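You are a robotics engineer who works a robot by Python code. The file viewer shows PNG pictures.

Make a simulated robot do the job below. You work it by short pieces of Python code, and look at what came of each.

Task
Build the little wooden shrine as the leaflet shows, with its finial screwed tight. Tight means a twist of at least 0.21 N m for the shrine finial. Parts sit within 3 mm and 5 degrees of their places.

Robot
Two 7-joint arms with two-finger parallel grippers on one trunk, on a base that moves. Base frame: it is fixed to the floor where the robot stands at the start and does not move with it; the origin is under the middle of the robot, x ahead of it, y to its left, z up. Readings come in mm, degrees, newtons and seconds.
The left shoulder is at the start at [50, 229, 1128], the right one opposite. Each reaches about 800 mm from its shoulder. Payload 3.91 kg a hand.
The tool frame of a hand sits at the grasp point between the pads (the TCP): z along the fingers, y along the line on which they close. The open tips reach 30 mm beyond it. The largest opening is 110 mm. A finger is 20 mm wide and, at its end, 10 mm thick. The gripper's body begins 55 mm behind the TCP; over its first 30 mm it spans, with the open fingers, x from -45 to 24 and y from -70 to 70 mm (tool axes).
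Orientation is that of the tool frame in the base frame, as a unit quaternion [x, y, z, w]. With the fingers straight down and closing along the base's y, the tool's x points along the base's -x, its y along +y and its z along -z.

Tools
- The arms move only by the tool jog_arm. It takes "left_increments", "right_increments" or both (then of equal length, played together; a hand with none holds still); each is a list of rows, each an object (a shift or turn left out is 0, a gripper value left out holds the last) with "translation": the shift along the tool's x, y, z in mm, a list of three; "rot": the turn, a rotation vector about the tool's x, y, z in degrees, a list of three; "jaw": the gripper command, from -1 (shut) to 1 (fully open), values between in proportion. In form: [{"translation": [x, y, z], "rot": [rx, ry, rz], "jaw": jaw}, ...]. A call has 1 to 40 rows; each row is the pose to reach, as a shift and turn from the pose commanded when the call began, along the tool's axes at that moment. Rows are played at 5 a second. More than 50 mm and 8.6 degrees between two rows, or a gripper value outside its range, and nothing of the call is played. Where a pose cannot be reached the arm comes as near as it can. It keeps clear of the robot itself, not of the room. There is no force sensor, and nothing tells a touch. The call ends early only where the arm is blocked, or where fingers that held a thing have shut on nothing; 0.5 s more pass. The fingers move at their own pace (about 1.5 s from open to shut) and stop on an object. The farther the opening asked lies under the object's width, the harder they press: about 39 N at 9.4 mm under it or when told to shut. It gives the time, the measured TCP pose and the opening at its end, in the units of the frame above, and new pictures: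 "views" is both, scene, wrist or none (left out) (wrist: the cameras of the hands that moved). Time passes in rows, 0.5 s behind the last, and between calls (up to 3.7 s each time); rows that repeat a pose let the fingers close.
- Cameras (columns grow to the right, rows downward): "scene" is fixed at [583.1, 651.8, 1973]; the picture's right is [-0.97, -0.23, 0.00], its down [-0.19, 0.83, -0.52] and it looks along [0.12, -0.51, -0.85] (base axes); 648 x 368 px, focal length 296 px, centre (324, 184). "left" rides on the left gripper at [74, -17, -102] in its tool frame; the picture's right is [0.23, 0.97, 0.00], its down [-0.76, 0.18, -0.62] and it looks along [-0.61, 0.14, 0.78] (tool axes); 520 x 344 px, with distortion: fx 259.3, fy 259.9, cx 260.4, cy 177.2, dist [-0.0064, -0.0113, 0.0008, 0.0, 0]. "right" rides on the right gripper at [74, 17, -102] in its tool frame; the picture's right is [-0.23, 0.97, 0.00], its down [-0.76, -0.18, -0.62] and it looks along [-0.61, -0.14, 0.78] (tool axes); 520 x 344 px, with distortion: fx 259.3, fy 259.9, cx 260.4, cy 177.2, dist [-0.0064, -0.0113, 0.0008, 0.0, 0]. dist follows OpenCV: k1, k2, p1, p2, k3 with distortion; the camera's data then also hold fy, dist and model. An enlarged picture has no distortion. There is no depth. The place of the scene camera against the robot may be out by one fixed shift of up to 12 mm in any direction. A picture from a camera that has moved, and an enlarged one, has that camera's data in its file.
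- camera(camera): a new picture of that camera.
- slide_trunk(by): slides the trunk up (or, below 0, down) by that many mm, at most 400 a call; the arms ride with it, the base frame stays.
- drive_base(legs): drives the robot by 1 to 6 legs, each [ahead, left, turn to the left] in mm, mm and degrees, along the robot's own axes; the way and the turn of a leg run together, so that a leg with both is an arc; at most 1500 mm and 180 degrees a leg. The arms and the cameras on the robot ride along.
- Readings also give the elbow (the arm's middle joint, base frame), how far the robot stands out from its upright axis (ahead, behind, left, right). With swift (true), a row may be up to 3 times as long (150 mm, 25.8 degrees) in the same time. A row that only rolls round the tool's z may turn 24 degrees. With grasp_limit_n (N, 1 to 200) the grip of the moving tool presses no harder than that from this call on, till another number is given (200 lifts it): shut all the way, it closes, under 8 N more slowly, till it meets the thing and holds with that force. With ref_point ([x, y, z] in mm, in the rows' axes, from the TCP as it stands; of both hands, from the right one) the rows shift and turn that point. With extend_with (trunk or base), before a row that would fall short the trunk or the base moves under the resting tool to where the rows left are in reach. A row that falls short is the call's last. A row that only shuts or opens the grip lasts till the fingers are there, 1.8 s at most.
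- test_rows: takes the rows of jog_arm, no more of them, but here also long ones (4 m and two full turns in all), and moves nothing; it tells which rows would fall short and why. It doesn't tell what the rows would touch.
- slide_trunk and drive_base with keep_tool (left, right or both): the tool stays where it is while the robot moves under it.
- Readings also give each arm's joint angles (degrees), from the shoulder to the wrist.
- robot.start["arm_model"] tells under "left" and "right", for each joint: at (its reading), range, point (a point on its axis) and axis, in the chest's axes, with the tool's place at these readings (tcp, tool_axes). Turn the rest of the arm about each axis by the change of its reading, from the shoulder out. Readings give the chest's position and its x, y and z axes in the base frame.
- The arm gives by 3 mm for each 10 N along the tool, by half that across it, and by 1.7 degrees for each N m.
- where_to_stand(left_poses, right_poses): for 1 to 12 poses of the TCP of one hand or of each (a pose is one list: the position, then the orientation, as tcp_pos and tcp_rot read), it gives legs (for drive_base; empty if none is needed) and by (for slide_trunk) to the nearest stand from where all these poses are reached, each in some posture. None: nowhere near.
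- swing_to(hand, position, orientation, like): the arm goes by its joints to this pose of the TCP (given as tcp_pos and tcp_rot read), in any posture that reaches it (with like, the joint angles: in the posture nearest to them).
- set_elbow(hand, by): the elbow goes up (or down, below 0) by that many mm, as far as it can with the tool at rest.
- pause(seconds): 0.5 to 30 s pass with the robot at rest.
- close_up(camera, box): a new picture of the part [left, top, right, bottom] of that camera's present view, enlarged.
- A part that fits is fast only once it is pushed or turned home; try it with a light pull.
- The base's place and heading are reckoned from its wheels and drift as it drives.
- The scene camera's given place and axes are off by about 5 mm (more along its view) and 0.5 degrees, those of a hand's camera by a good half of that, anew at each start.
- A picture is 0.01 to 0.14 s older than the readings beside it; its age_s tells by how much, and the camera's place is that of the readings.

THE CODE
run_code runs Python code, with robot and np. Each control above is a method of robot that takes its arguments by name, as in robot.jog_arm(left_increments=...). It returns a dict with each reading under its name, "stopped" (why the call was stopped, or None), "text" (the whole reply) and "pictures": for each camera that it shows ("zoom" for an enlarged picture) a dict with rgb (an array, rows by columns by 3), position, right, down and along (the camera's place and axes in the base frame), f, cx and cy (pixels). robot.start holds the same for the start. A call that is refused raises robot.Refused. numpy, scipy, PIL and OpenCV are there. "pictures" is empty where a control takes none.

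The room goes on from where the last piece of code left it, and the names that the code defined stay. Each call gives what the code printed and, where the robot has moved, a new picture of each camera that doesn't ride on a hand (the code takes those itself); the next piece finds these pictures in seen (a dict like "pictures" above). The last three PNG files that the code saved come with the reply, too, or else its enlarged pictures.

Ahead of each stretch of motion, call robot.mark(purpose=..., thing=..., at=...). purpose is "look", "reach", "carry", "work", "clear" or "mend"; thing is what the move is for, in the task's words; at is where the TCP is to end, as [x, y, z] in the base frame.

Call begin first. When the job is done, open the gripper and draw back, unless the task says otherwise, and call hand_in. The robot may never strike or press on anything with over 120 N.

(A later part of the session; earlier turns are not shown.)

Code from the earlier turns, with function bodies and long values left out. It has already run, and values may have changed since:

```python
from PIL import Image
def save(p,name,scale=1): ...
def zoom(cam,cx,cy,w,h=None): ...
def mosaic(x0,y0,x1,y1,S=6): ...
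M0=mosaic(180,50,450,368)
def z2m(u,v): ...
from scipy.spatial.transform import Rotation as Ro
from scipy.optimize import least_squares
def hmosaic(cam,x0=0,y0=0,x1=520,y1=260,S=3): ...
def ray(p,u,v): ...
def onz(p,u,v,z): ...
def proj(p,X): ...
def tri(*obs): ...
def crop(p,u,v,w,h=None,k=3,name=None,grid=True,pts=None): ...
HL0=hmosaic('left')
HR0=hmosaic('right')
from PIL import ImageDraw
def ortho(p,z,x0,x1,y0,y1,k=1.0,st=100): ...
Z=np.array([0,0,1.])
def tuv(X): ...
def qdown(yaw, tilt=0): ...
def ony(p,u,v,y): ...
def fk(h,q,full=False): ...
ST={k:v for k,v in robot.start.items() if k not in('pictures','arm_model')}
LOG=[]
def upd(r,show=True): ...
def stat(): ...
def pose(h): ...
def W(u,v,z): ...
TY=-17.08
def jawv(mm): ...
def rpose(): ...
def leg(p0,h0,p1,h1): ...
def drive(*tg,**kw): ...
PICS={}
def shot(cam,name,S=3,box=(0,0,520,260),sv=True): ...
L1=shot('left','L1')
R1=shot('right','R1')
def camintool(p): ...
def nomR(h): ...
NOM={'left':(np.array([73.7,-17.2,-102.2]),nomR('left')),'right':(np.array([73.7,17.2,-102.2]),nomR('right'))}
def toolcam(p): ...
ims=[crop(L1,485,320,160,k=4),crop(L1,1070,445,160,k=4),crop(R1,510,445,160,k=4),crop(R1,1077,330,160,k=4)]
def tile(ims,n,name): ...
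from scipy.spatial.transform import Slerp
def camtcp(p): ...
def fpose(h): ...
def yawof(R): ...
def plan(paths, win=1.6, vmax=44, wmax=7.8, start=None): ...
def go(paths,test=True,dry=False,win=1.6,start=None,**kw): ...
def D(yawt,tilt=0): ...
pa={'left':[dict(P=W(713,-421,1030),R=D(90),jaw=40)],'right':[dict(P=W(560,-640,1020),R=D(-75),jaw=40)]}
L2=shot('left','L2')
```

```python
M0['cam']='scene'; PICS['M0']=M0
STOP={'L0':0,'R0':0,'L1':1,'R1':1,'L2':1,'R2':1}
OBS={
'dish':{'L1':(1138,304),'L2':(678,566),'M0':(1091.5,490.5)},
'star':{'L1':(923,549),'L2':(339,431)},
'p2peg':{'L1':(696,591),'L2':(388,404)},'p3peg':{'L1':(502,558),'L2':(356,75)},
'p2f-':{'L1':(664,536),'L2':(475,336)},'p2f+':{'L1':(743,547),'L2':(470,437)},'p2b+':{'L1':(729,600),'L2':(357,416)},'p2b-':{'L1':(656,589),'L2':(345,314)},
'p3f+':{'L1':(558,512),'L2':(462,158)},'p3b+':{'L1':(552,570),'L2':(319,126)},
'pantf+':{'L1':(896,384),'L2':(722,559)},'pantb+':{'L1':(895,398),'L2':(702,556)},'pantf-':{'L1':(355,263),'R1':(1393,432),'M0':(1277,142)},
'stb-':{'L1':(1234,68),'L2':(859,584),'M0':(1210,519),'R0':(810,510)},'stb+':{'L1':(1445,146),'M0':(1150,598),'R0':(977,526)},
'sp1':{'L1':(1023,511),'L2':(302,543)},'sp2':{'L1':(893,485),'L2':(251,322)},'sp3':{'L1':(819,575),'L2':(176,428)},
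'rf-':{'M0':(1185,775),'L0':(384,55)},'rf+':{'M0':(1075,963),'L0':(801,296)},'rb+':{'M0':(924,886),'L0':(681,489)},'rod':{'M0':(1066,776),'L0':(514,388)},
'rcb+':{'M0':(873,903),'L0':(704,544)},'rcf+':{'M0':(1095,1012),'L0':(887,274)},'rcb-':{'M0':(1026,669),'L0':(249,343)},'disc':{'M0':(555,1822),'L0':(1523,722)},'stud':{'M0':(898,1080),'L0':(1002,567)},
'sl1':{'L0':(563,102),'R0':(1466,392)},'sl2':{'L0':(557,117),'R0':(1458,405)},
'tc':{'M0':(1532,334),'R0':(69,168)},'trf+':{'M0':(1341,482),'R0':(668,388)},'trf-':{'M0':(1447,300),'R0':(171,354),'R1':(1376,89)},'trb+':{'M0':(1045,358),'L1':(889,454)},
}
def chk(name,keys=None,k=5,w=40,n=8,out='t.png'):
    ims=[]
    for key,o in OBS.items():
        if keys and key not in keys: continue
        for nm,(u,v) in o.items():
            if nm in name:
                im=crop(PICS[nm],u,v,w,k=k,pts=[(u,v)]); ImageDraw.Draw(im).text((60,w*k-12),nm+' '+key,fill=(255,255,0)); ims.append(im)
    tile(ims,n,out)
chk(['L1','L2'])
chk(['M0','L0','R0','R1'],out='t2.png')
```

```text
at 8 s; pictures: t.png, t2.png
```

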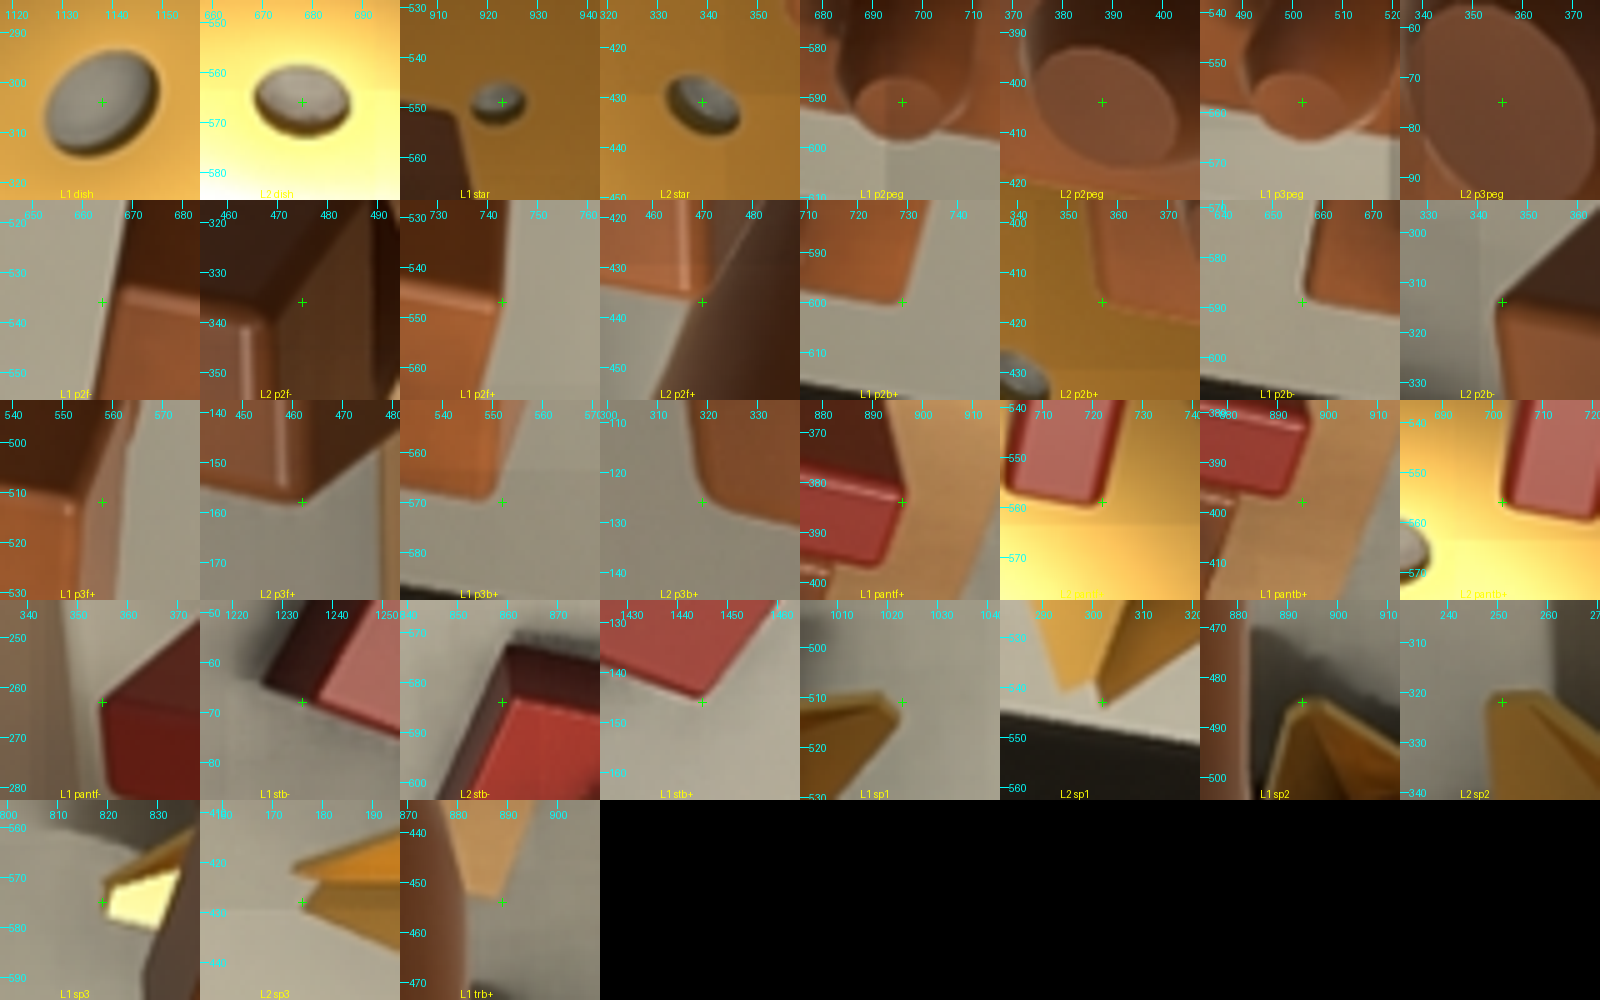

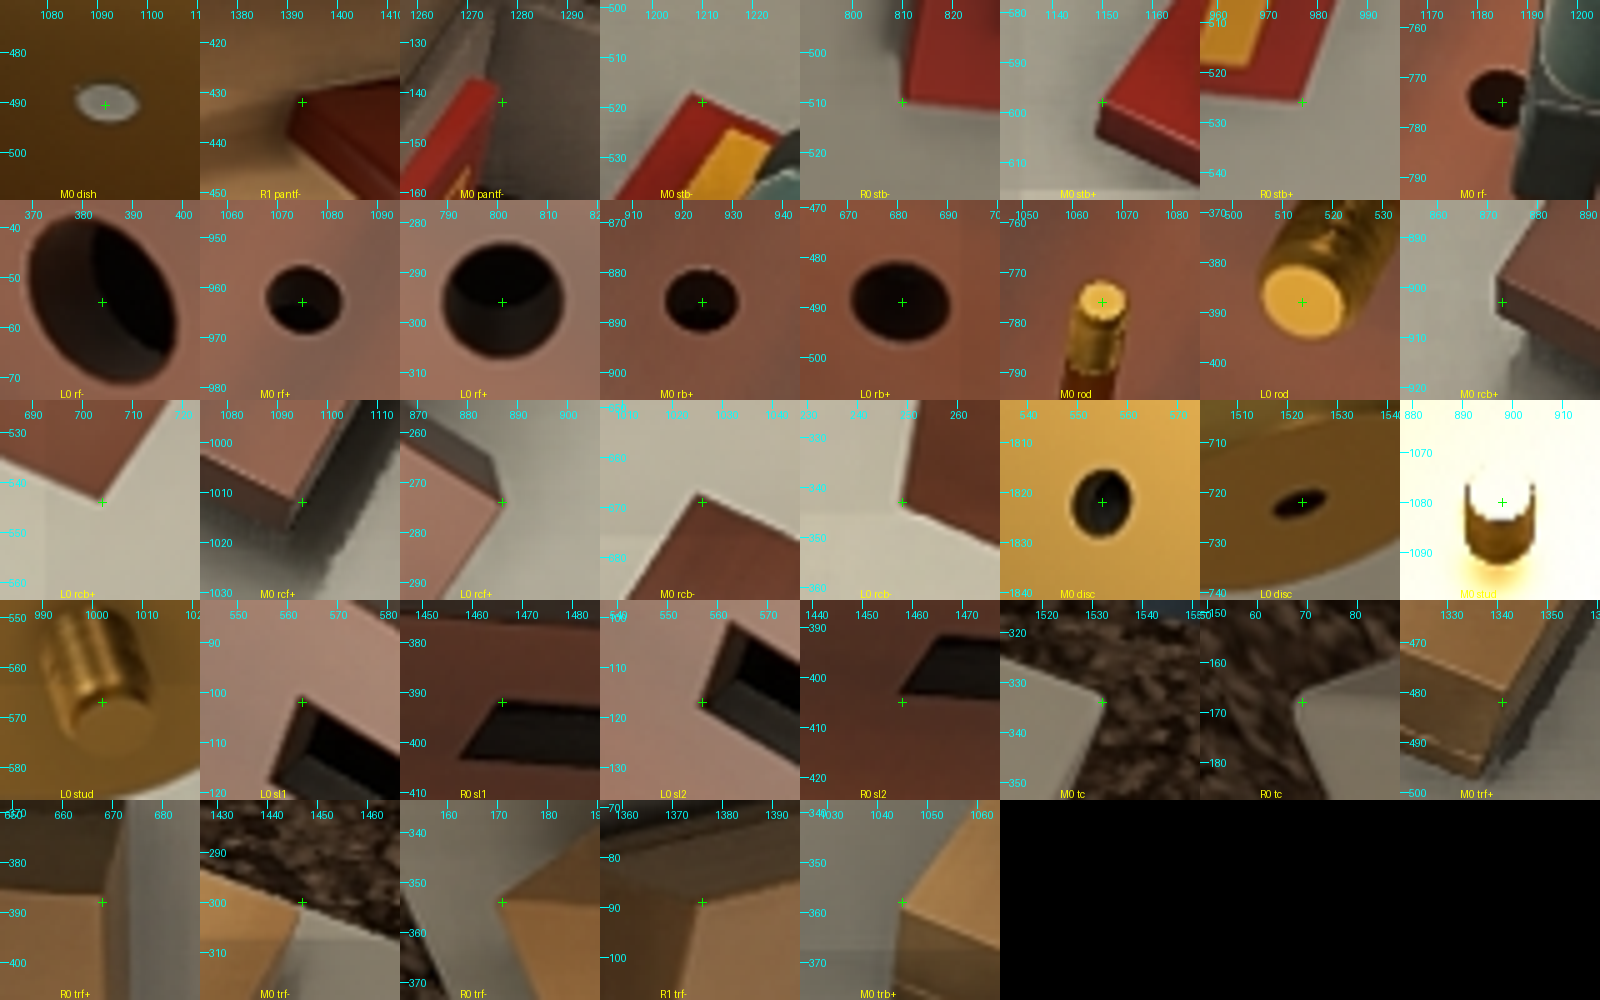

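```python
for k in('sp1','sp2','sp3'): OBS.pop(k,None)
def so(k,**kw): OBS.setdefault(k,{}).update(kw)
so('p2peg',L1=(694.5,592.7),L2=(388.6,404.7)); so('p3peg',L1=(501.5,559),L2=(357,75.5))
so('p2f-',L1=(666.5,533.5),L2=(470.5,339.5)); so('p2f+',L2=(471,436)); so('p2b+',L1=(729,601)); so('p2b-',L2=(343,315.5)); so('p3f+',L1=(554.5,512),L2=(463,158.5)); so('p3b+',L1=(549.5,570.5))
so('pantf+',L1=(896.7,381.5),L2=(721,560.3)); so('pantb+',L1=(891.3,397.8),L2=(702,557.3)); so('pantf-',L1=(354.3,263),R1=(1392.7,430.5),M0=(1276.3,139))
so('stb-',L1=(1237,68.3),L2=(860,583),M0=(1208,517),R0=(810,509.7)); so('stb+',L1=(1444,145.7),M0=(1149.7,597.7))
so('rf-',M0=(1184.7,774.3)); so('rf+',M0=(1075.3,962.4),L0=(801.2,295.8)); so('rb+',M0=(923.8,885.6),L0=(680.6,488.8))
so('rcb+',M0=(872,897.5)); so('rcf+',M0=(1093.7,1010.3)); so('rcb-',M0=(1025,667.3),L0=(248.6,343.7)); so('stud',M0=(897.5,1077.5),L0=(1004.3,571))
so('sl1',L0=(562.7,100.5),R0=(1465,391.7)); so('sl2',L0=(556,117.8),R0=(1457.3,403.3)); so('tc',M0=(1532.5,334),R0=(66.5,167)); so('trf+',M0=(1341,481),R0=(668,386.7)); so('trf-',M0=(1446.7,300.5),R0=(170,353.3),R1=(1375.3,89.3)); so('trb+',L1=(888.7,453.7))
PADS=[('left',485,271.5,1,-55),('left',485,372,-1,-55),('left',1089,406,1,55),('left',1044.5,487,-1,55),('right',1075.5,281.5,1,55),('right',1075.3,379,-1,55),('right',488.5,408.5,1,-55),('right',530,487,-1,-55)]
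CAL={'left':np.zeros(6),'right':np.zeros(6),'scene':np.zeros(6)}; ODO={0:np.zeros(3)}; PN={}; PT={}
PIV=W(700,0,0)
def corr(p,c=None,e=None):
    # corrected camera in the odometry frame of its stop
    c=CAL[p['cam']] if c is None else c
    q=dict(p); Rw=np.array([p['right'],p['down'],p['along']]).T; Rw=Ro.from_matrix(Rw).as_matrix()
    Rt=np.eye(3) if p['cam']=='scene' else Rw@NOM[p['cam']][1].T
    pos=p['position']+Rt@c[:3]; Rw=Ro.from_rotvec(Rt@np.radians(c[3:])).as_matrix()@Rw
    if e is not None: pos=pos+e[:3]; Rw=Ro.from_rotvec(np.radians(e[3:])).as_matrix()@Rw
    q['position']=pos; q['right'],q['down'],q['along']=Rw.T; return q
def w2o(X,o): return Ro.from_euler('z',o[2],degrees=True).apply(X-PIV)+PIV+np.array([o[0],o[1],0])
def o2w(X,o): return Ro.from_euler('z',-o[2],degrees=True).apply(X-PIV-np.array([o[0],o[1],0]))+PIV
LEVEL=[['rf-','rf+','rb+','rcb+','rcf+','rcb-','sl1','sl2'],['trf+','trf-','trb+'],['stb-','stb+'],['p2peg','p3peg'],['p2f-','p2f+','p2b+','p2b-','p3f+','p3b+'],['pantf+','pantb+','pantf-']]
def BA(padx=5.0,verbose=True):
    keys=[k for k in OBS if len(OBS[k])>1]; pics=sorted({n for k in keys for n in OBS[k]}); hp=[n for n in pics if PICS[n]['cam']!='scene']
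    stops=sorted({STOP[n] for n in hp}-{0})
    x0=[CAL['left'],CAL['right'],CAL['scene'],[0,9.5,30,0]]+[ODO.get(s,np.zeros(3)) for s in stops]+[PN.get(n,np.zeros(6)) for n in hp]+[PT[k] if k in PT else tri(*[(PICS[n],*uv) for n,uv in OBS[k].items()])[0] for k in keys]
    sp=np.cumsum([len(a) for a in x0])[:-1]
    idx={n:[i for i,k in enumerate(keys) if n in OBS[k]] for n in pics}; uv={n:np.array([OBS[keys[i]][n] for i in idx[n]]) for n in pics}
    def un(x):
        a=np.split(x,sp); cal=dict(zip(('left','right','scene'),a[:3])); od={0:np.zeros(3),**dict(zip(stops,a[4:4+len(stops)]))}
        pn=dict(zip(hp,a[4+len(stops):4+len(stops)+len(hp)])); X=np.array(a[4+len(stops)+len(hp):]); return cal,a[3],od,pn,X
    cache={}
    def cc(n,c,e):
        k=(n,c.tobytes(),None if e is None else e.tobytes())
        if k not in cache:
            p=PICS[n] if n in PICS else toolcam(PICS['L1' if n=='left' else 'R1'])
            cache[k]=corr(p,c,e)
        return cache[k]
    def res(x,rep=False):
        cal,pad,od,pn,X=un(x); r=[]
        for n in pics:
            p=PICS[n]; q=cc(n,cal[p['cam']],pn.get(n)); Y=X[idx[n]]
            if n in hp: Y=w2o(Y,od[STOP[n]])
            e=proj(q,Y)-uv[n]; r.append(e.ravel()/0.7)
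            if rep: print(n,'rms %.2f'%np.sqrt((e**2).mean()),[(keys[i],ee.round(1)) for i,ee in zip(idx[n],e) if np.abs(ee).max()>1.5],pn.get(n))
        for h,u,v,sx,y in PADS:
            e=proj(cc(h,cal[h],None),np.array([pad[0]+sx*pad[1],y+np.sign(y)*pad[3],pad[2]]))-(u,v); r.append(e/1.0)
        r.append((pad-[0,9.7,30,0])/[padx,1,1.0,0.5])
        for h in('left','right'): r.append(cal[h]/[2.5,2.5,3,.3,.3,.3])
        r.append(cal['scene']/[8,8,10,.5,.5,.5])
        for s in stops: r.append(od[s]/[30,30,2])
        for n in hp: r.append(pn[n]/[.3,.3,.3,.06,.06,.06])
        for g in LEVEL:
            z=np.array([X[keys.index(k),2] for k in g if k in keys])
            if len(z): r.append((z-z.mean())/0.2)
        return np.concatenate(r)
    s=least_squares(res,np.concatenate(x0),loss='soft_l1',f_scale=2.0)
    cal,pad,od,pn,X=un(s.x); sd=np.sqrt(np.diag(np.linalg.inv(s.jac.T@s.jac)))
    CAL.update(cal);ODO.update(od);PN.update(pn);PT.update(dict(zip(keys,X)))
    if verbose: res(s.x,True)
    print(cal,'\npad',pad,'\nsd',sd[:22],'\nodo',od)
BA()
for k in PT: print(k,tuv(PT[k]),tuv(w2o(PT[k],ODO[1])))
```

```text
L0 rms 0.38 [] [-0.3   0.25 -0.01  0.07  0.12 -0.01]
L1 rms 1.05 [('star', array([-0.4, -1.9])), ('p3f+', array([-3.1,  1.8])), ('stb-', array([-0.4,  1.9]))] [-0.14 -0.09  0.17 -0.05  0.01 -1.36]
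L2 rms 1.36 [('dish', array([2.6, 1. ])), ('pantf+', array([-0. , -2.4])), ('pantb+', array([-0.2, -2.2])), ('stb-', array([1.5, 5. ]))] [ 0.19 -0.05 -0.01  0.15 -0.    0.07]
M0 rms 1.70 [('dish', array([-1.6,  0.4])), ('pantf-', array([0.3, 7.4])), ('trf+', array([ 1.4, -4.8])), ('trf-', array([0.2, 1.6])), ('trb+', array([ 0.3, -2.3]))] None
R0 rms 2.83 [('stb-', array([-0.5, -6.1])), ('stb+', array([-5. , -6.8]))] [ 0.33 -0.23 -1.95 -0.04  0.06 -0.15]
R1 rms 78.75 [('pantf-', array([ 82.9, 133.9]))] [-0.05  0.14  0.66  0.05 -1.39  0.12]
{'left': array([12.03, -0.66,  4.12, -0.09, -1.89,  0.01]), 'right': array([15.53, -6.49,  0.48, -1.9 , -1.97, -1.  ]), 'scene': array([-23.15, -28.46, -16.25,   0.46,  -0.71,  -0.24])} 
pad [14.17  9.73 29.41  0.43] 
sd [2.53 0.41 1.38 0.11 0.27 0.11 2.45 1.13 1.4  0.34 0.39 0.18 5.63 5.59 9.18 0.21 0.26 0.11 2.15 0.13 0.99 0.48] 
odo {0: array([0., 0., 0.]), 1: array([12.69, -9.97,  0.3 ])}
dish [ 703.53 -196.6   808.17] [ 719.64 -202.38  808.17]
star [ 881.09 -245.16  803.29] [ 897.45 -249.99  803.29]
p2peg [ 781.02 -388.19  972.2 ] [ 798.14 -393.56  972.2 ]
p3peg [ 779.89 -456.44  971.9 ] [ 797.37 -461.81  971.9 ]
p2f- [ 765.97 -401.85  959.91] [ 783.17 -407.3   959.91]
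p2f+ [ 766.72 -374.06  959.86] [ 783.77 -379.51  959.86]
p2b+ [ 794.55 -374.16  960.03] [ 811.6  -379.46  960.03]
p2b- [ 794.2  -401.91  960.11] [ 811.39 -407.2   960.11]
p3f+ [ 766.1  -442.21  959.58] [ 783.5  -447.65  959.58]
p3b+ [ 793.5  -442.32  959.91] [ 810.91 -447.62  959.91]
pantf+ [ 695.86 -336.72  948.93] [ 712.7  -342.54  948.93]
pantb+ [ 701.86 -336.64  948.98] [ 718.71 -342.42  948.98]
pantf- [ 692.75 -503.2   948.03] [ 710.48 -509.03  948.03]
stb- [ 603.11 -211.69  817.14] [ 619.3  -218.01  817.14]
stb+ [ 609.8  -110.97  817.25] [ 625.45 -117.25  817.25]
rf- [509.24  48.14 847.97] [524.05  41.32 847.97]
rf+ [510.76 223.86 847.88] [524.64 217.05 847.88]
rb+ [631.45 223.65 847.98] [645.33 217.48 847.98]
rod [569.88 133.94 916.7 ] [584.23 127.45 916.7 ]
rcb+ [658.92 250.74 848.06] [672.65 244.72 848.06]
rcf+ [484.05 250.2  847.9 ] [497.78 243.25 847.9 ]
rcb- [656.13  19.68 847.97] [671.08  13.65 847.97]
disc [526.41 829.17 835.31] [537.08 822.44 835.31]
stud [567.22 374.51 888.08] [580.3  368.   888.08]
sl1 [490.59 108.56 847.95] [505.08 101.64 847.95]
sl2 [497.23 108.54 848.04] [511.72 101.66 848.04]
tc [ 440.72 -549.82  813.49] [ 458.7  -556.99  813.49]
trf+ [ 520.9  -292.88  832.66] [ 537.52 -299.63  832.66]
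trf- [ 517.6  -527.68  833.06] [ 535.46 -534.44  833.06]
trb+ [ 798.29 -295.76  832.69] [ 814.92 -301.03  832.69]
at 8 s; pictures: none, as the robot has not moved
```

```python
OBS['pantf-'].pop('R1'); OBS['p3f+']['L1']=(553,512)
CAL={'left':np.zeros(6),'right':np.zeros(6),'scene':np.zeros(6)}; ODO={0:np.zeros(3)}; PN={}; PT={}
BA()
for k in PT: print(k,tuv(PT[k]),tuv(w2o(PT[k],ODO[1])))
```

```text
L0 rms 0.17 [] [ 0.01 -0.   -0.08  0.01  0.   -0.01]
L1 rms 0.40 [] [-0.11 -0.11 -0.28 -0.    0.04 -0.08]
L2 rms 0.35 [] [ 0.12  0.12  0.33  0.04 -0.02  0.05]
M0 rms 0.31 [] None
R0 rms 0.23 [] [-0.01  0.    0.05 -0.01 -0.    0.02]
R1 rms 0.03 [] [-0.01 -0.01 -0.01 -0.01  0.   -0.  ]
{'left': array([-4.91, -0.42,  2.79,  0.06, -0.05, -0.12]), 'right': array([-1.96,  0.17, -0.5 ,  0.18, -0.02, -0.09]), 'scene': array([ 0.75,  0.51,  8.66,  0.23, -0.1 , -0.02])} 
pad [ 1.69  9.57 29.84  0.32] 
sd [1.01 0.31 1.27 0.08 0.11 0.08 0.9  0.53 1.27 0.16 0.15 0.09 3.47 3.06 4.92 0.15 0.16 0.08 1.02 0.11 0.93 0.44] 
odo {0: array([0., 0., 0.]), 1: array([0.03, 7.1 , 0.48])}
dish [ 721.78 -202.31  797.87] [ 721.4  -195.33  797.87]
star [ 897.89 -251.88  796.23] [ 897.91 -243.44  796.23]
p2peg [ 791.42 -397.74  983.18] [ 792.66 -390.18  983.18]
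p3peg [ 791.17 -460.09  983.11] [ 792.93 -452.52  983.11]
p2f- [ 778.   -410.25  971.18] [ 779.34 -402.8   971.18]
p2f+ [ 778.49 -384.85  970.96] [ 779.62 -377.39  970.96]
p2b+ [ 804.18 -384.68  970.95] [ 805.31 -377.01  970.95]
p2b- [ 804.18 -410.07  971.15] [ 805.52 -402.39  971.15]
p3f+ [ 778.44 -447.27  971.01] [ 780.09 -439.8   971.01]
p3b+ [ 804.11 -447.17  971.02] [ 805.75 -439.5   971.02]
pantf+ [ 713.11 -351.3   960.94] [ 713.97 -344.38  960.94]
pantb+ [ 718.63 -351.19  960.96] [ 719.48 -344.23  960.96]
pantf- [ 713.   -505.93  960.92] [ 715.14 -499.01  960.92]
stb- [ 619.93 -218.42  805.69] [ 619.69 -212.29  805.69]
stb+ [ 625.03 -114.52  805.69] [ 623.93 -108.34  805.69]
rf- [523.57  43.1  827.23] [521.16  48.43 827.23]
rf+ [523.95 228.86 827.22] [520.   234.19 827.22]
rb+ [649.19 228.53 827.2 ] [645.24 234.89 827.2 ]
rod [586.67 135.61 901.8 ] [583.49 141.46 901.8 ]
rcb+ [677.34 256.8  827.23] [673.15 263.4  827.23]
rcf+ [495.85 256.58 827.27] [491.67 261.67 827.27]
rcb- [676.56  14.79 827.23] [674.38  21.39 827.23]
disc [537.44 859.45 809.75] [528.25 864.87 809.75]
stud [582.38 386.16 869.23] [577.12 391.97 869.23]
sl1 [503.98 107.05 827.19] [501.04 112.22 827.19]
sl2 [510.91 107.06 827.25] [507.97 112.28 827.25]
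tc [ 453.43 -582.73  794.68] [ 456.22 -577.96  794.68]
trf+ [ 534.38 -301.08  820.31] [ 534.83 -295.65  820.31]
trf- [ 533.69 -553.19  820.36] [ 536.22 -547.76  820.36]
trb+ [ 821.27 -302.46  820.38] [ 821.71 -294.64  820.38]
at 8 s; pictures: none, as the robot has not moved
```

```python
BA(padx=1.0,verbose=False)
def Wo(k,s): return w2o(PT[k],ODO[s])
a,b,c=Wo('pantf+',1),Wo('pantf-',1),Wo('pantb+',1)
pc=(a+b)/2+(c-a)/2; pyaw=np.degrees(np.arctan2(-(a-b)[0],(a-b)[1])); print(tuv(pc),pyaw)
go({'left':[dict(P=[pc[0],pc[1],1000],R=qdown(pyaw+90)),dict(P=[pc[0],pc[1],945],v=25)]})
L3=shot('left','L3'); P,R=camtcp(L3); print(tuv(P),yawof(R),np.degrees(R.as_matrix()[:2,2]))
```

```text
{'left': array([-5.54, -0.45,  2.36,  0.08, -0.02, -0.12]), 'right': array([-2.48,  0.19, -0.89,  0.16, -0.04, -0.1 ]), 'scene': array([ 0.98,  0.09,  7.94,  0.21, -0.11, -0.02])} 
pad [ 0.88  9.6  29.92  0.51] 
sd [0.86 0.32 1.24 0.08 0.11 0.08 0.79 0.53 1.26 0.16 0.15 0.09 3.47 3.03 4.87 0.14 0.16 0.08 0.78 0.11 0.93 0.43] 
odo {0: array([0., 0., 0.]), 1: array([-0.14,  6.57,  0.49])}
[ 717.49 -421.53  961.95] -16.626020292453525
rows 5
t 8.9 stopped None robot [44.6, -464.5, -16.4] uv [ 179.06 -430.91 1127.2 ] out [595.0, 295.0, 311.0, 502.0]
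  left [ 561.9 -614.1  944.2] uv [ 717.48 -421.98] yaw 73.74 zdir(deg) [0.25 0.05] gap 39.8 q [95.1, 6.7, -97.3, 64.4, -82.8, 86.2, -32.6] elb uv [ 535.35 -183.66 1152.3 ]
  right [ 348.9 -775.9 1021.4] uv [ 561.4  -639.21] yaw -92.11 zdir(deg) [ 0.4  -0.25] gap 40.2 q [-35.5, 137.2, 40.8, 119.9, -59.4, 68.4, -50.2] elb uv [ 382.54 -858.93 1312.2 ]
[ 717.63 -421.72  945.02] 73.69268272958264 [0.24 0.08]
at 9 s; pictures: scene, L3.png
```

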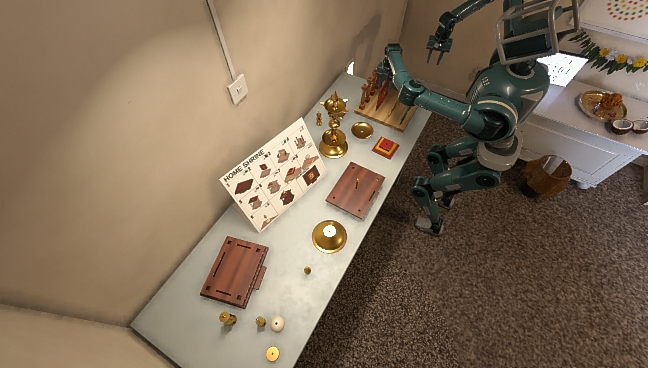

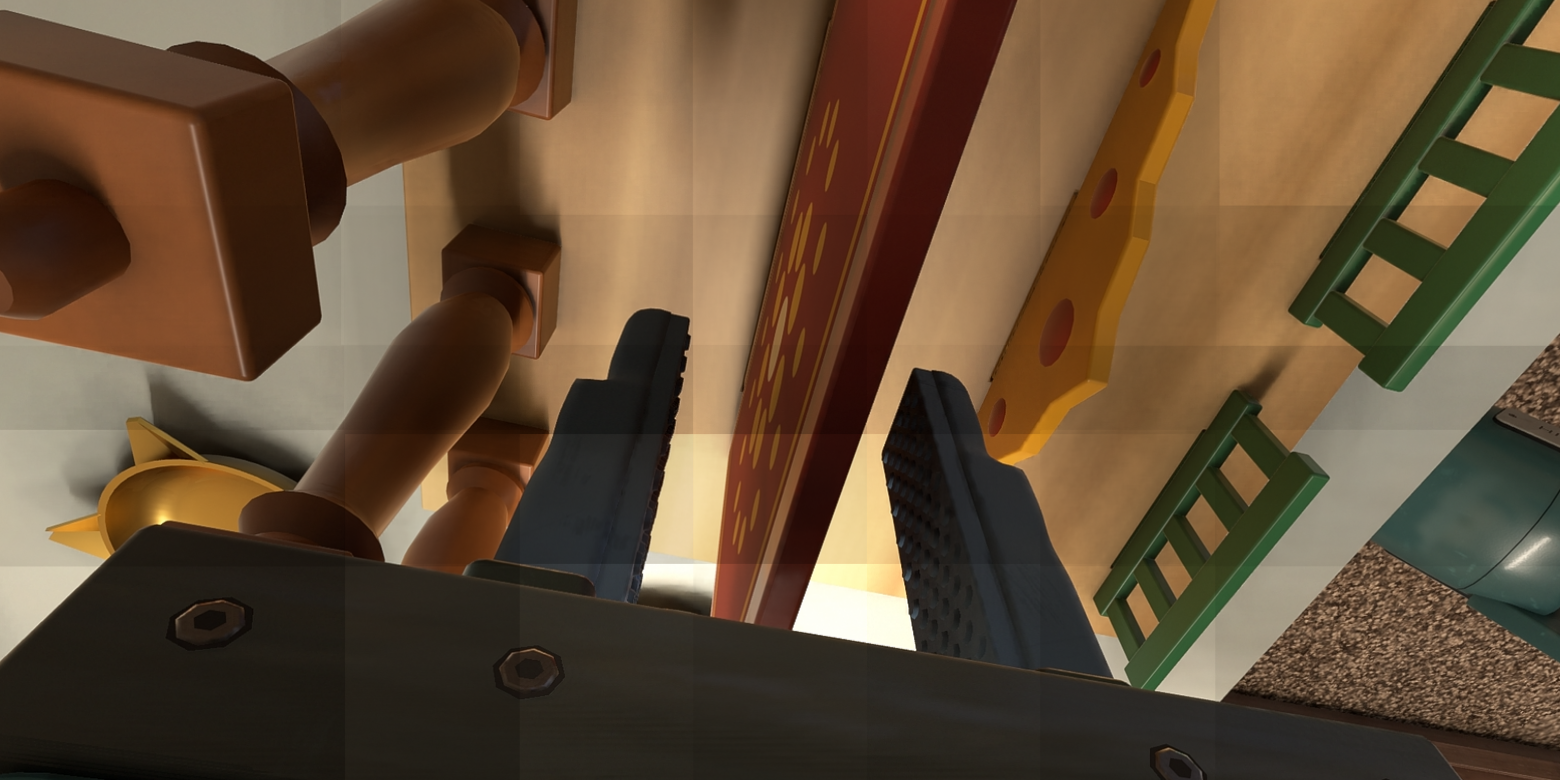

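```python
def grip(h,mm=0,**kw):
    r=robot.jog_arm(**{h+'_increments':[{'jaw':jawv(mm)}]},**kw); upd(r); return r
grip('left',0)
L4=shot('left','L4'); P,R=camtcp(L4); print(tuv(P),yawof(R),np.degrees(R.as_matrix()[:2,2]))
STOP.update(L3=1,L4=1)
for n,a,b in [('r1 bt+',(1218,250),(1387,388)),('r1 ft+',(1230,252),(1403,391)),('r1 bb+',(1202,238),(1359,368)),('r2 bt-',(1177,324),(1316,474)),('r2 ft-',(1188,326),(1329,477)),('crest top b',(994,244),(1089,378)),('crest top f',(1008,247),(1108,382)),('r1 foot',(1163,209),(1289,310))]:
    X,e=tri((corr(L2),*a),(corr(L3),*b)); print(n,tuv(X),e)
```

```text
t 9.9 stopped None robot [44.6, -464.5, -16.4] uv [ 178.96 -430.94 1127.2 ] out [595.0, 295.0, 311.0, 502.0]
  left [ 561.3 -612.9  944.6] uv [ 716.56 -421.01] yaw 73.65 zdir(deg) [0.02 0.16] gap 5.5 q [95.1, 6.7, -97.2, 64.3, -82.6, 86.3, -32.7] elb uv [ 535.35 -183.66 1152.3 ]
  right [ 348.8 -775.8 1021.4] uv [ 561.27 -639.14] yaw -92.11 zdir(deg) [ 0.4  -0.25] gap 40.2 q [-35.5, 137.2, 40.8, 119.9, -59.4, 68.4, -50.2] elb uv [ 382.54 -858.93 1312.2 ]
[ 717.1  -421.34  946.09] 73.60872763734602 [ 0.12 -0.02]
r1 bt+ [ 572.65 -437.39  875.25] [0.21 0.21]
r1 ft+ [ 568.78 -437.79  875.7 ] [0.21 0.21]
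r1 bb+ [ 574.31 -437.7   865.85] [0.04 0.04]
r2 bt- [ 571.41 -411.02  873.97] [0.01 0.01]
r2 ft- [ 567.25 -411.07  873.81] [0.1 0.1]
crest top b [ 645.11 -423.39  877.95] [0.05 0.05]
crest top f [ 640.48 -423.65  878.34] [0.1 0.1]
r1 foot [ 570.48 -436.57  825.34] [0.32 0.32]
at 10 s; pictures: scene, L4.png
```

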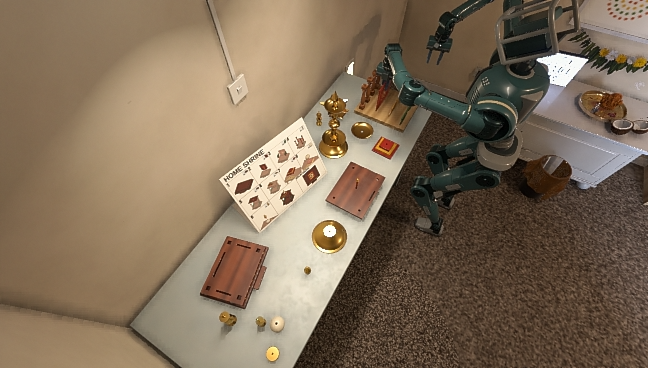

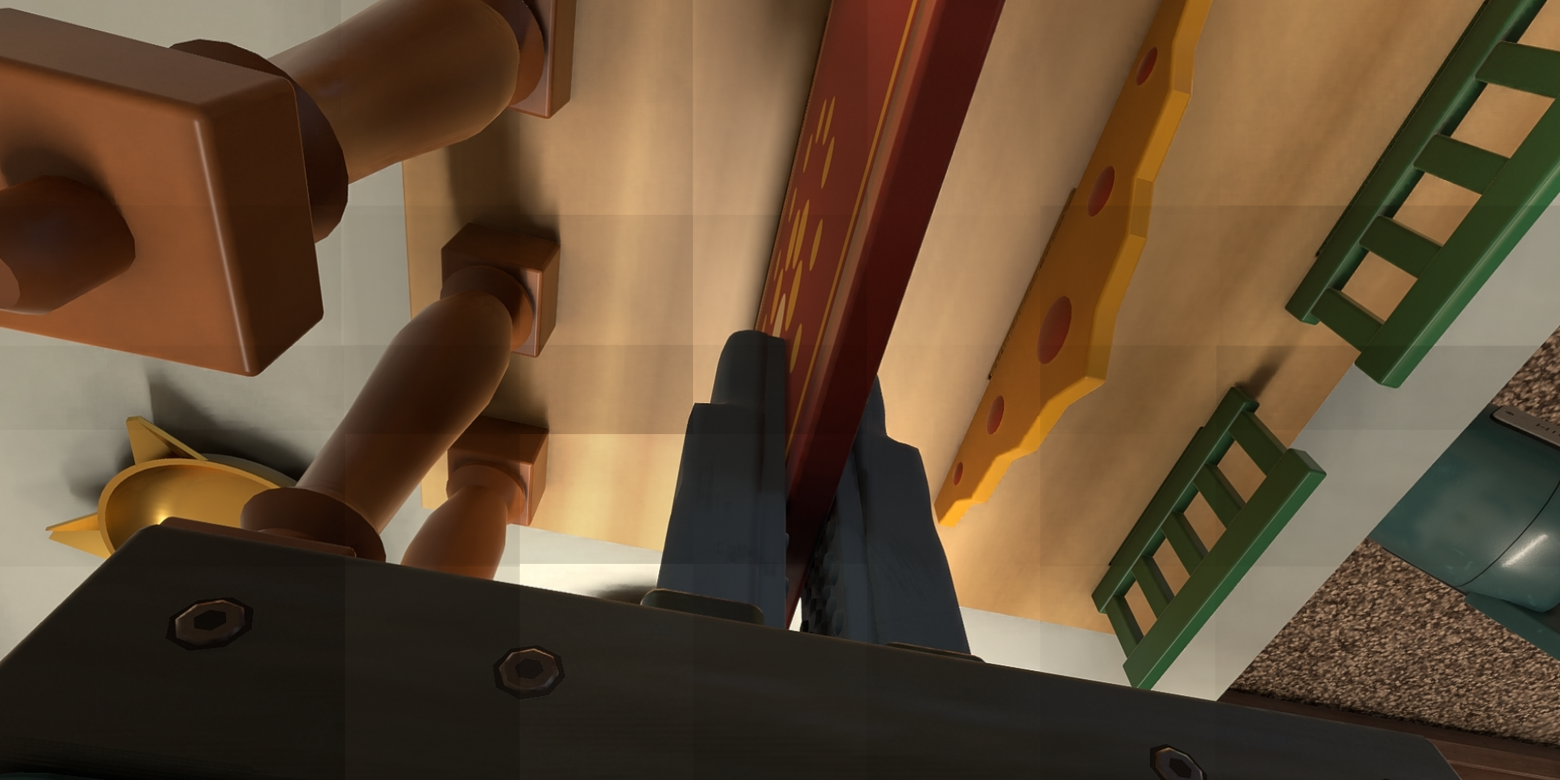

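```python
GR={'left':dict(part='panel',pic='L4')}
robot.mark(purpose='carry',thing='back panel',at=[1053,420,960])
go({'left':[dict(d=[0,0,30],v=22),dict(d=[0,0,75]),dict(P=W(610,-215,1105))]})
def chest():
    p,h=rpose(); return np.array(ST['chest position']),Ro.from_euler('z',h,degrees=True)
def ik(h,P,R,sw=15,ch=None,q0=None):
    # sw: elbow swivel above the horizontal, outward
    c,Rc=ch or chest(); Pl=Rc.inv().apply(np.array(P)-c); Rl=(Rc.inv()*R).as_matrix(); s=1 if h=='left' else -1
    S=np.array([50,229*s,0]); Wr=Pl-Rl[:,2]*190; a=Wr-S; L=np.linalg.norm(a); a/=L
    o=np.cross(Z,a)*s; o/=np.linalg.norm(o); up=np.cross(a,o)*s
    e=o*np.cos(np.radians(sw))+up*np.sin(np.radians(sw)); nrm=np.cross(a,e)
    def f(q):
        p,r,pts=fk(h,q,True); return np.r_[p-Pl,Ro.from_matrix(r@Rl.T).as_rotvec()*300,(pts[3]-S)@nrm,min(0,(pts[3]-S)@e)]
    q=least_squares(f,q0 if q0 is not None else [100,20,-90,70,-80,90,0]).x
    q[6]=(q[6]+180)%360-180
    return q,L,c+Rc.apply(fk(h,q,True)[2][3])
def simswing(h,q1,q0=None):
    c,Rc=chest(); q0=np.array(ST[h+'_joint angles']) if q0 is None else q0
    for t in np.linspace(0,1,11):
        p,r,pts=fk(h,q0+(q1-q0)*t,True); print('%.1f'%t,tuv(c+Rc.apply(p)),r[:,2],tuv(c+Rc.apply(pts[3])))
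for sw in (0,15):
    q,L,e=ik('right',W(570,-487,950),D(-90),sw); print(q,L,tuv(e)); simswing('right',q)
L5=shot('left','L5'); STOP['L5']=1
```

```text
rows 10
t 12.5 stopped None robot [44.7, -464.5, -16.4] uv [ 178.47 -431.72 1127.4 ] out [490.0, 295.0, 505.0, 502.0]
  left [ 521.2 -384.3 1105.2] uv [ 611.08 -214.27] yaw 73.74 zdir(deg) [ 0.16 -0.02] gap 4.8 q [113.3, 47.3, -89.9, 101.2, -71.0, 103.7, -33.5] elb uv [ 431.88   13.86 1219.6 ]
  right [ 348.8 -775.9 1021.3] uv [ 561.3  -639.23] yaw -92.27 zdir(deg) [ 0.32 -0.17] gap 40.2 q [-35.6, 137.2, 40.7, 120.0, -59.6, 68.2, -50.1] elb uv [ 382.2  -860.18 1311.5 ]
[ 91.25  27.39 -89.04 110.3  -88.42  91.06  -6.57] 381.38991104766046 [ 515.9  -782.65 1133.96]
0.0 [ 560.73 -639.43 1019.74] [ 0.01 -0.   -1.  ] [ 382.12 -859.95 1310.76]
0.1 [ 568.48 -719.39 1037.39] [ 0.08  0.02 -1.  ] [ 323.16 -904.01 1296.18]
0.2 [ 560.15 -776.3  1034.07] [ 0.12  0.09 -0.99] [ 276.24 -938.07 1258.62]
0.3 [ 550.88 -802.01 1011.81] [ 0.14  0.2  -0.97] [ 249.78 -960.37 1205.19]
0.4 [ 550.13 -794.23  980.9 ] [ 0.13  0.33 -0.94] [ 248.5  -969.81 1145.94]
0.5 [ 558.73 -756.65  953.64] [ 0.08  0.44 -0.9 ] [ 272.46 -966.   1092.04]
0.6 [ 570.72 -698.07  938.12] [ 0.01  0.5  -0.86] [ 317.05 -949.31 1053.6 ]
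0.7 [ 578.45 -630.43  935.21] [-0.07  0.5  -0.87] [ 373.95 -920.8  1037.8 ]
0.8 [ 578.08 -566.28  939.77] [-0.13  0.4  -0.91] [ 432.75 -882.1  1047.65]
0.9 [ 572.49 -516.25  945.42] [-0.11  0.23 -0.97] [ 482.97 -835.29 1081.58]
1.0 [ 570. -487.  950.] [ 0.  0. -1.] [ 515.9  -782.65 1133.96]
[ 104.73   26.01 -103.99  110.3   -79.97   78.64   -7.84] 381.38991104766046 [ 510.38 -776.33 1195.72]
0.0 [ 560.73 -639.43 1019.74] [ 0.01 -0.   -1.  ] [ 382.12 -859.95 1310.76]
0.1 [ 569.12 -720.15 1038.72] [ 0.09  0.04 -1.  ] [ 319.04 -904.78 1297.27]
0.2 [ 561.7  -774.92 1035.43] [ 0.14  0.14 -0.98] [ 269.97 -939.21 1258.24]
0.3 [ 555.15 -794.92 1013.03] [ 0.18  0.27 -0.95] [ 244.67 -961.34 1202.5 ]
0.4 [ 558.43 -778.33  983.97] [ 0.17  0.42 -0.89] [ 247.97 -970.03 1142.43]
0.5 [ 569.79 -730.66  961.48] [ 0.12  0.54 -0.83] [ 278.71 -964.99 1091.29]
0.6 [ 580.47 -663.52  951.98] [ 0.03  0.6  -0.8 ] [ 330.   -946.78 1060.37]
0.7 [ 582.34 -592.03  952.55] [-0.07  0.59 -0.81] [ 390.8  -916.74 1056.65]
0.8 [ 574.74 -531.54  954.81] [-0.14  0.47 -0.87] [ 448.43 -876.77 1081.5 ]
0.9 [ 566.29 -494.34  952.8 ] [-0.12  0.27 -0.96] [ 491.14 -829.17 1130.73]
1.0 [ 570. -487.  950.] [ 0.  0. -1.] [ 510.38 -776.33 1195.72]
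at 13 s; pictures: scene, L5.png
```

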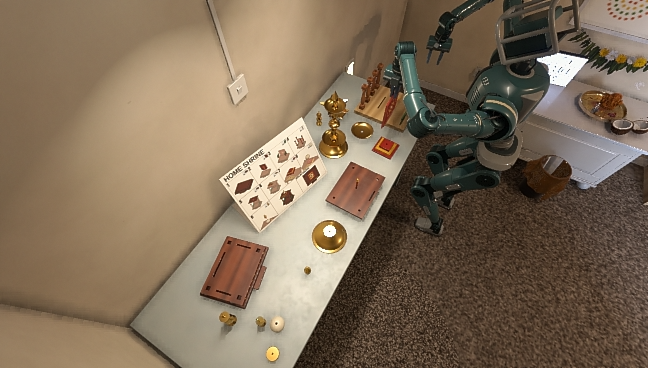

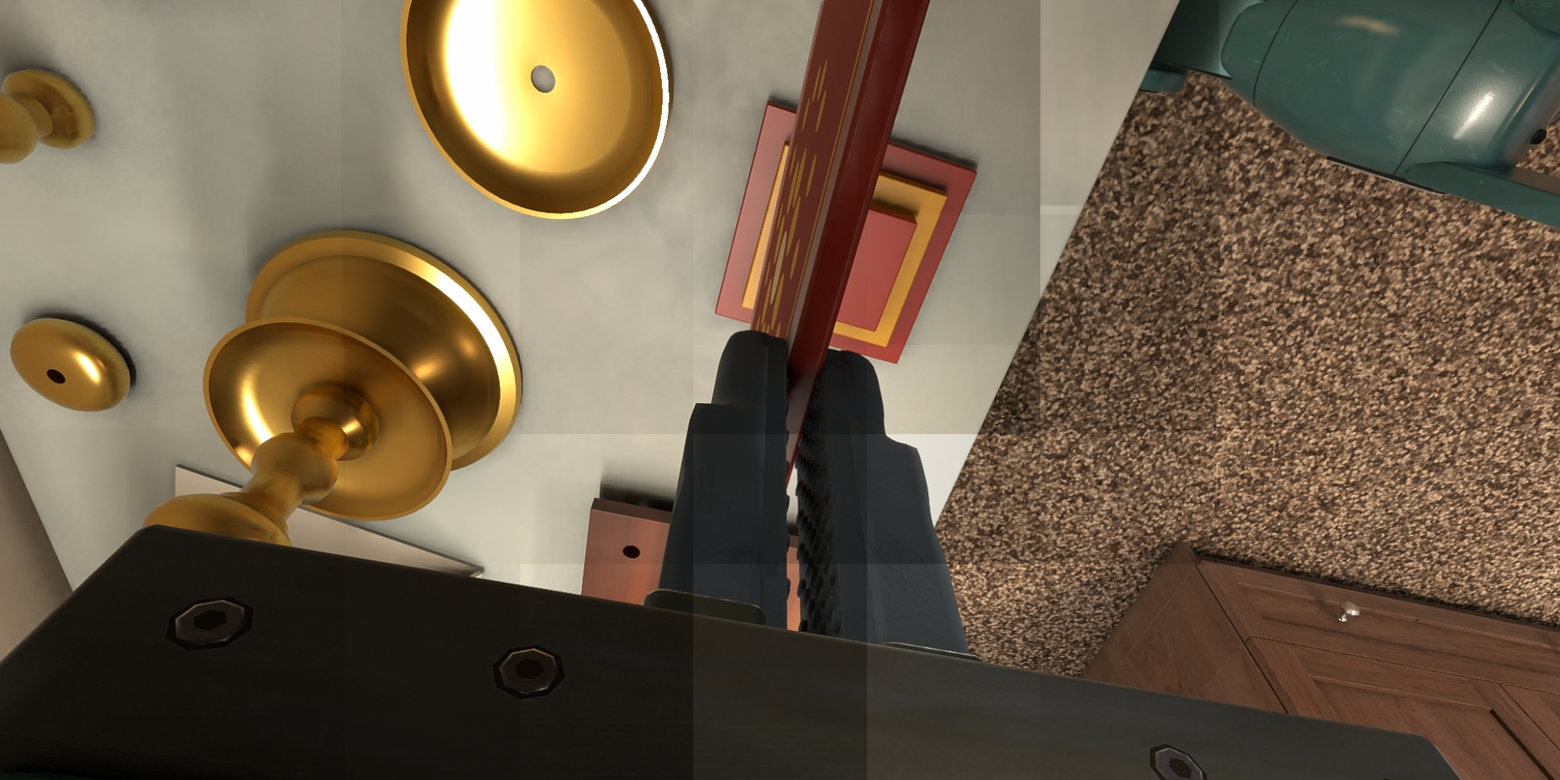

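```python
def tcam(p): return corr(toolcam(p))
for n,p,pts in [('L3',L3,[(1016,0),(795,628)]),('L4',L4,[(1004,0),(878,378)]),('L5',L5,[(929,0),(828,350)])]:
    print(n,[ony(tcam(p),*a,3) for a in pts])
print([ony(tcam(L4),*a,-3) for a in [(832,0),(755,330)]],[ony(tcam(L5),*a,-3) for a in [(822,0),(751,330)]])
S1=hmosaic('scene',345,50,453,170,S=6); save(S1,'s.png',2)
z=shot('left','L5z',S=6,box=(200,0,350,220))
```

```text
L3 [array([ 67.01,   3.  , -20.  ]), array([-11.01,   3.  , -19.77])]
L4 [array([ 66.71,   3.  , -15.97]), array([ 29.34,   3.  , -17.71])]
L5 [array([63.79,  3.  , 22.65]), array([14.08,  3.  , 20.97])]
[array([ 55.4 ,  -3.  , 115.11]), array([-29.49,  -3.  , 120.98])] [array([ 52.5 ,  -3.  , 153.61]), array([-38.28,  -3.  , 140.16])]
at 13 s; pictures: s.png, L5z.png
```

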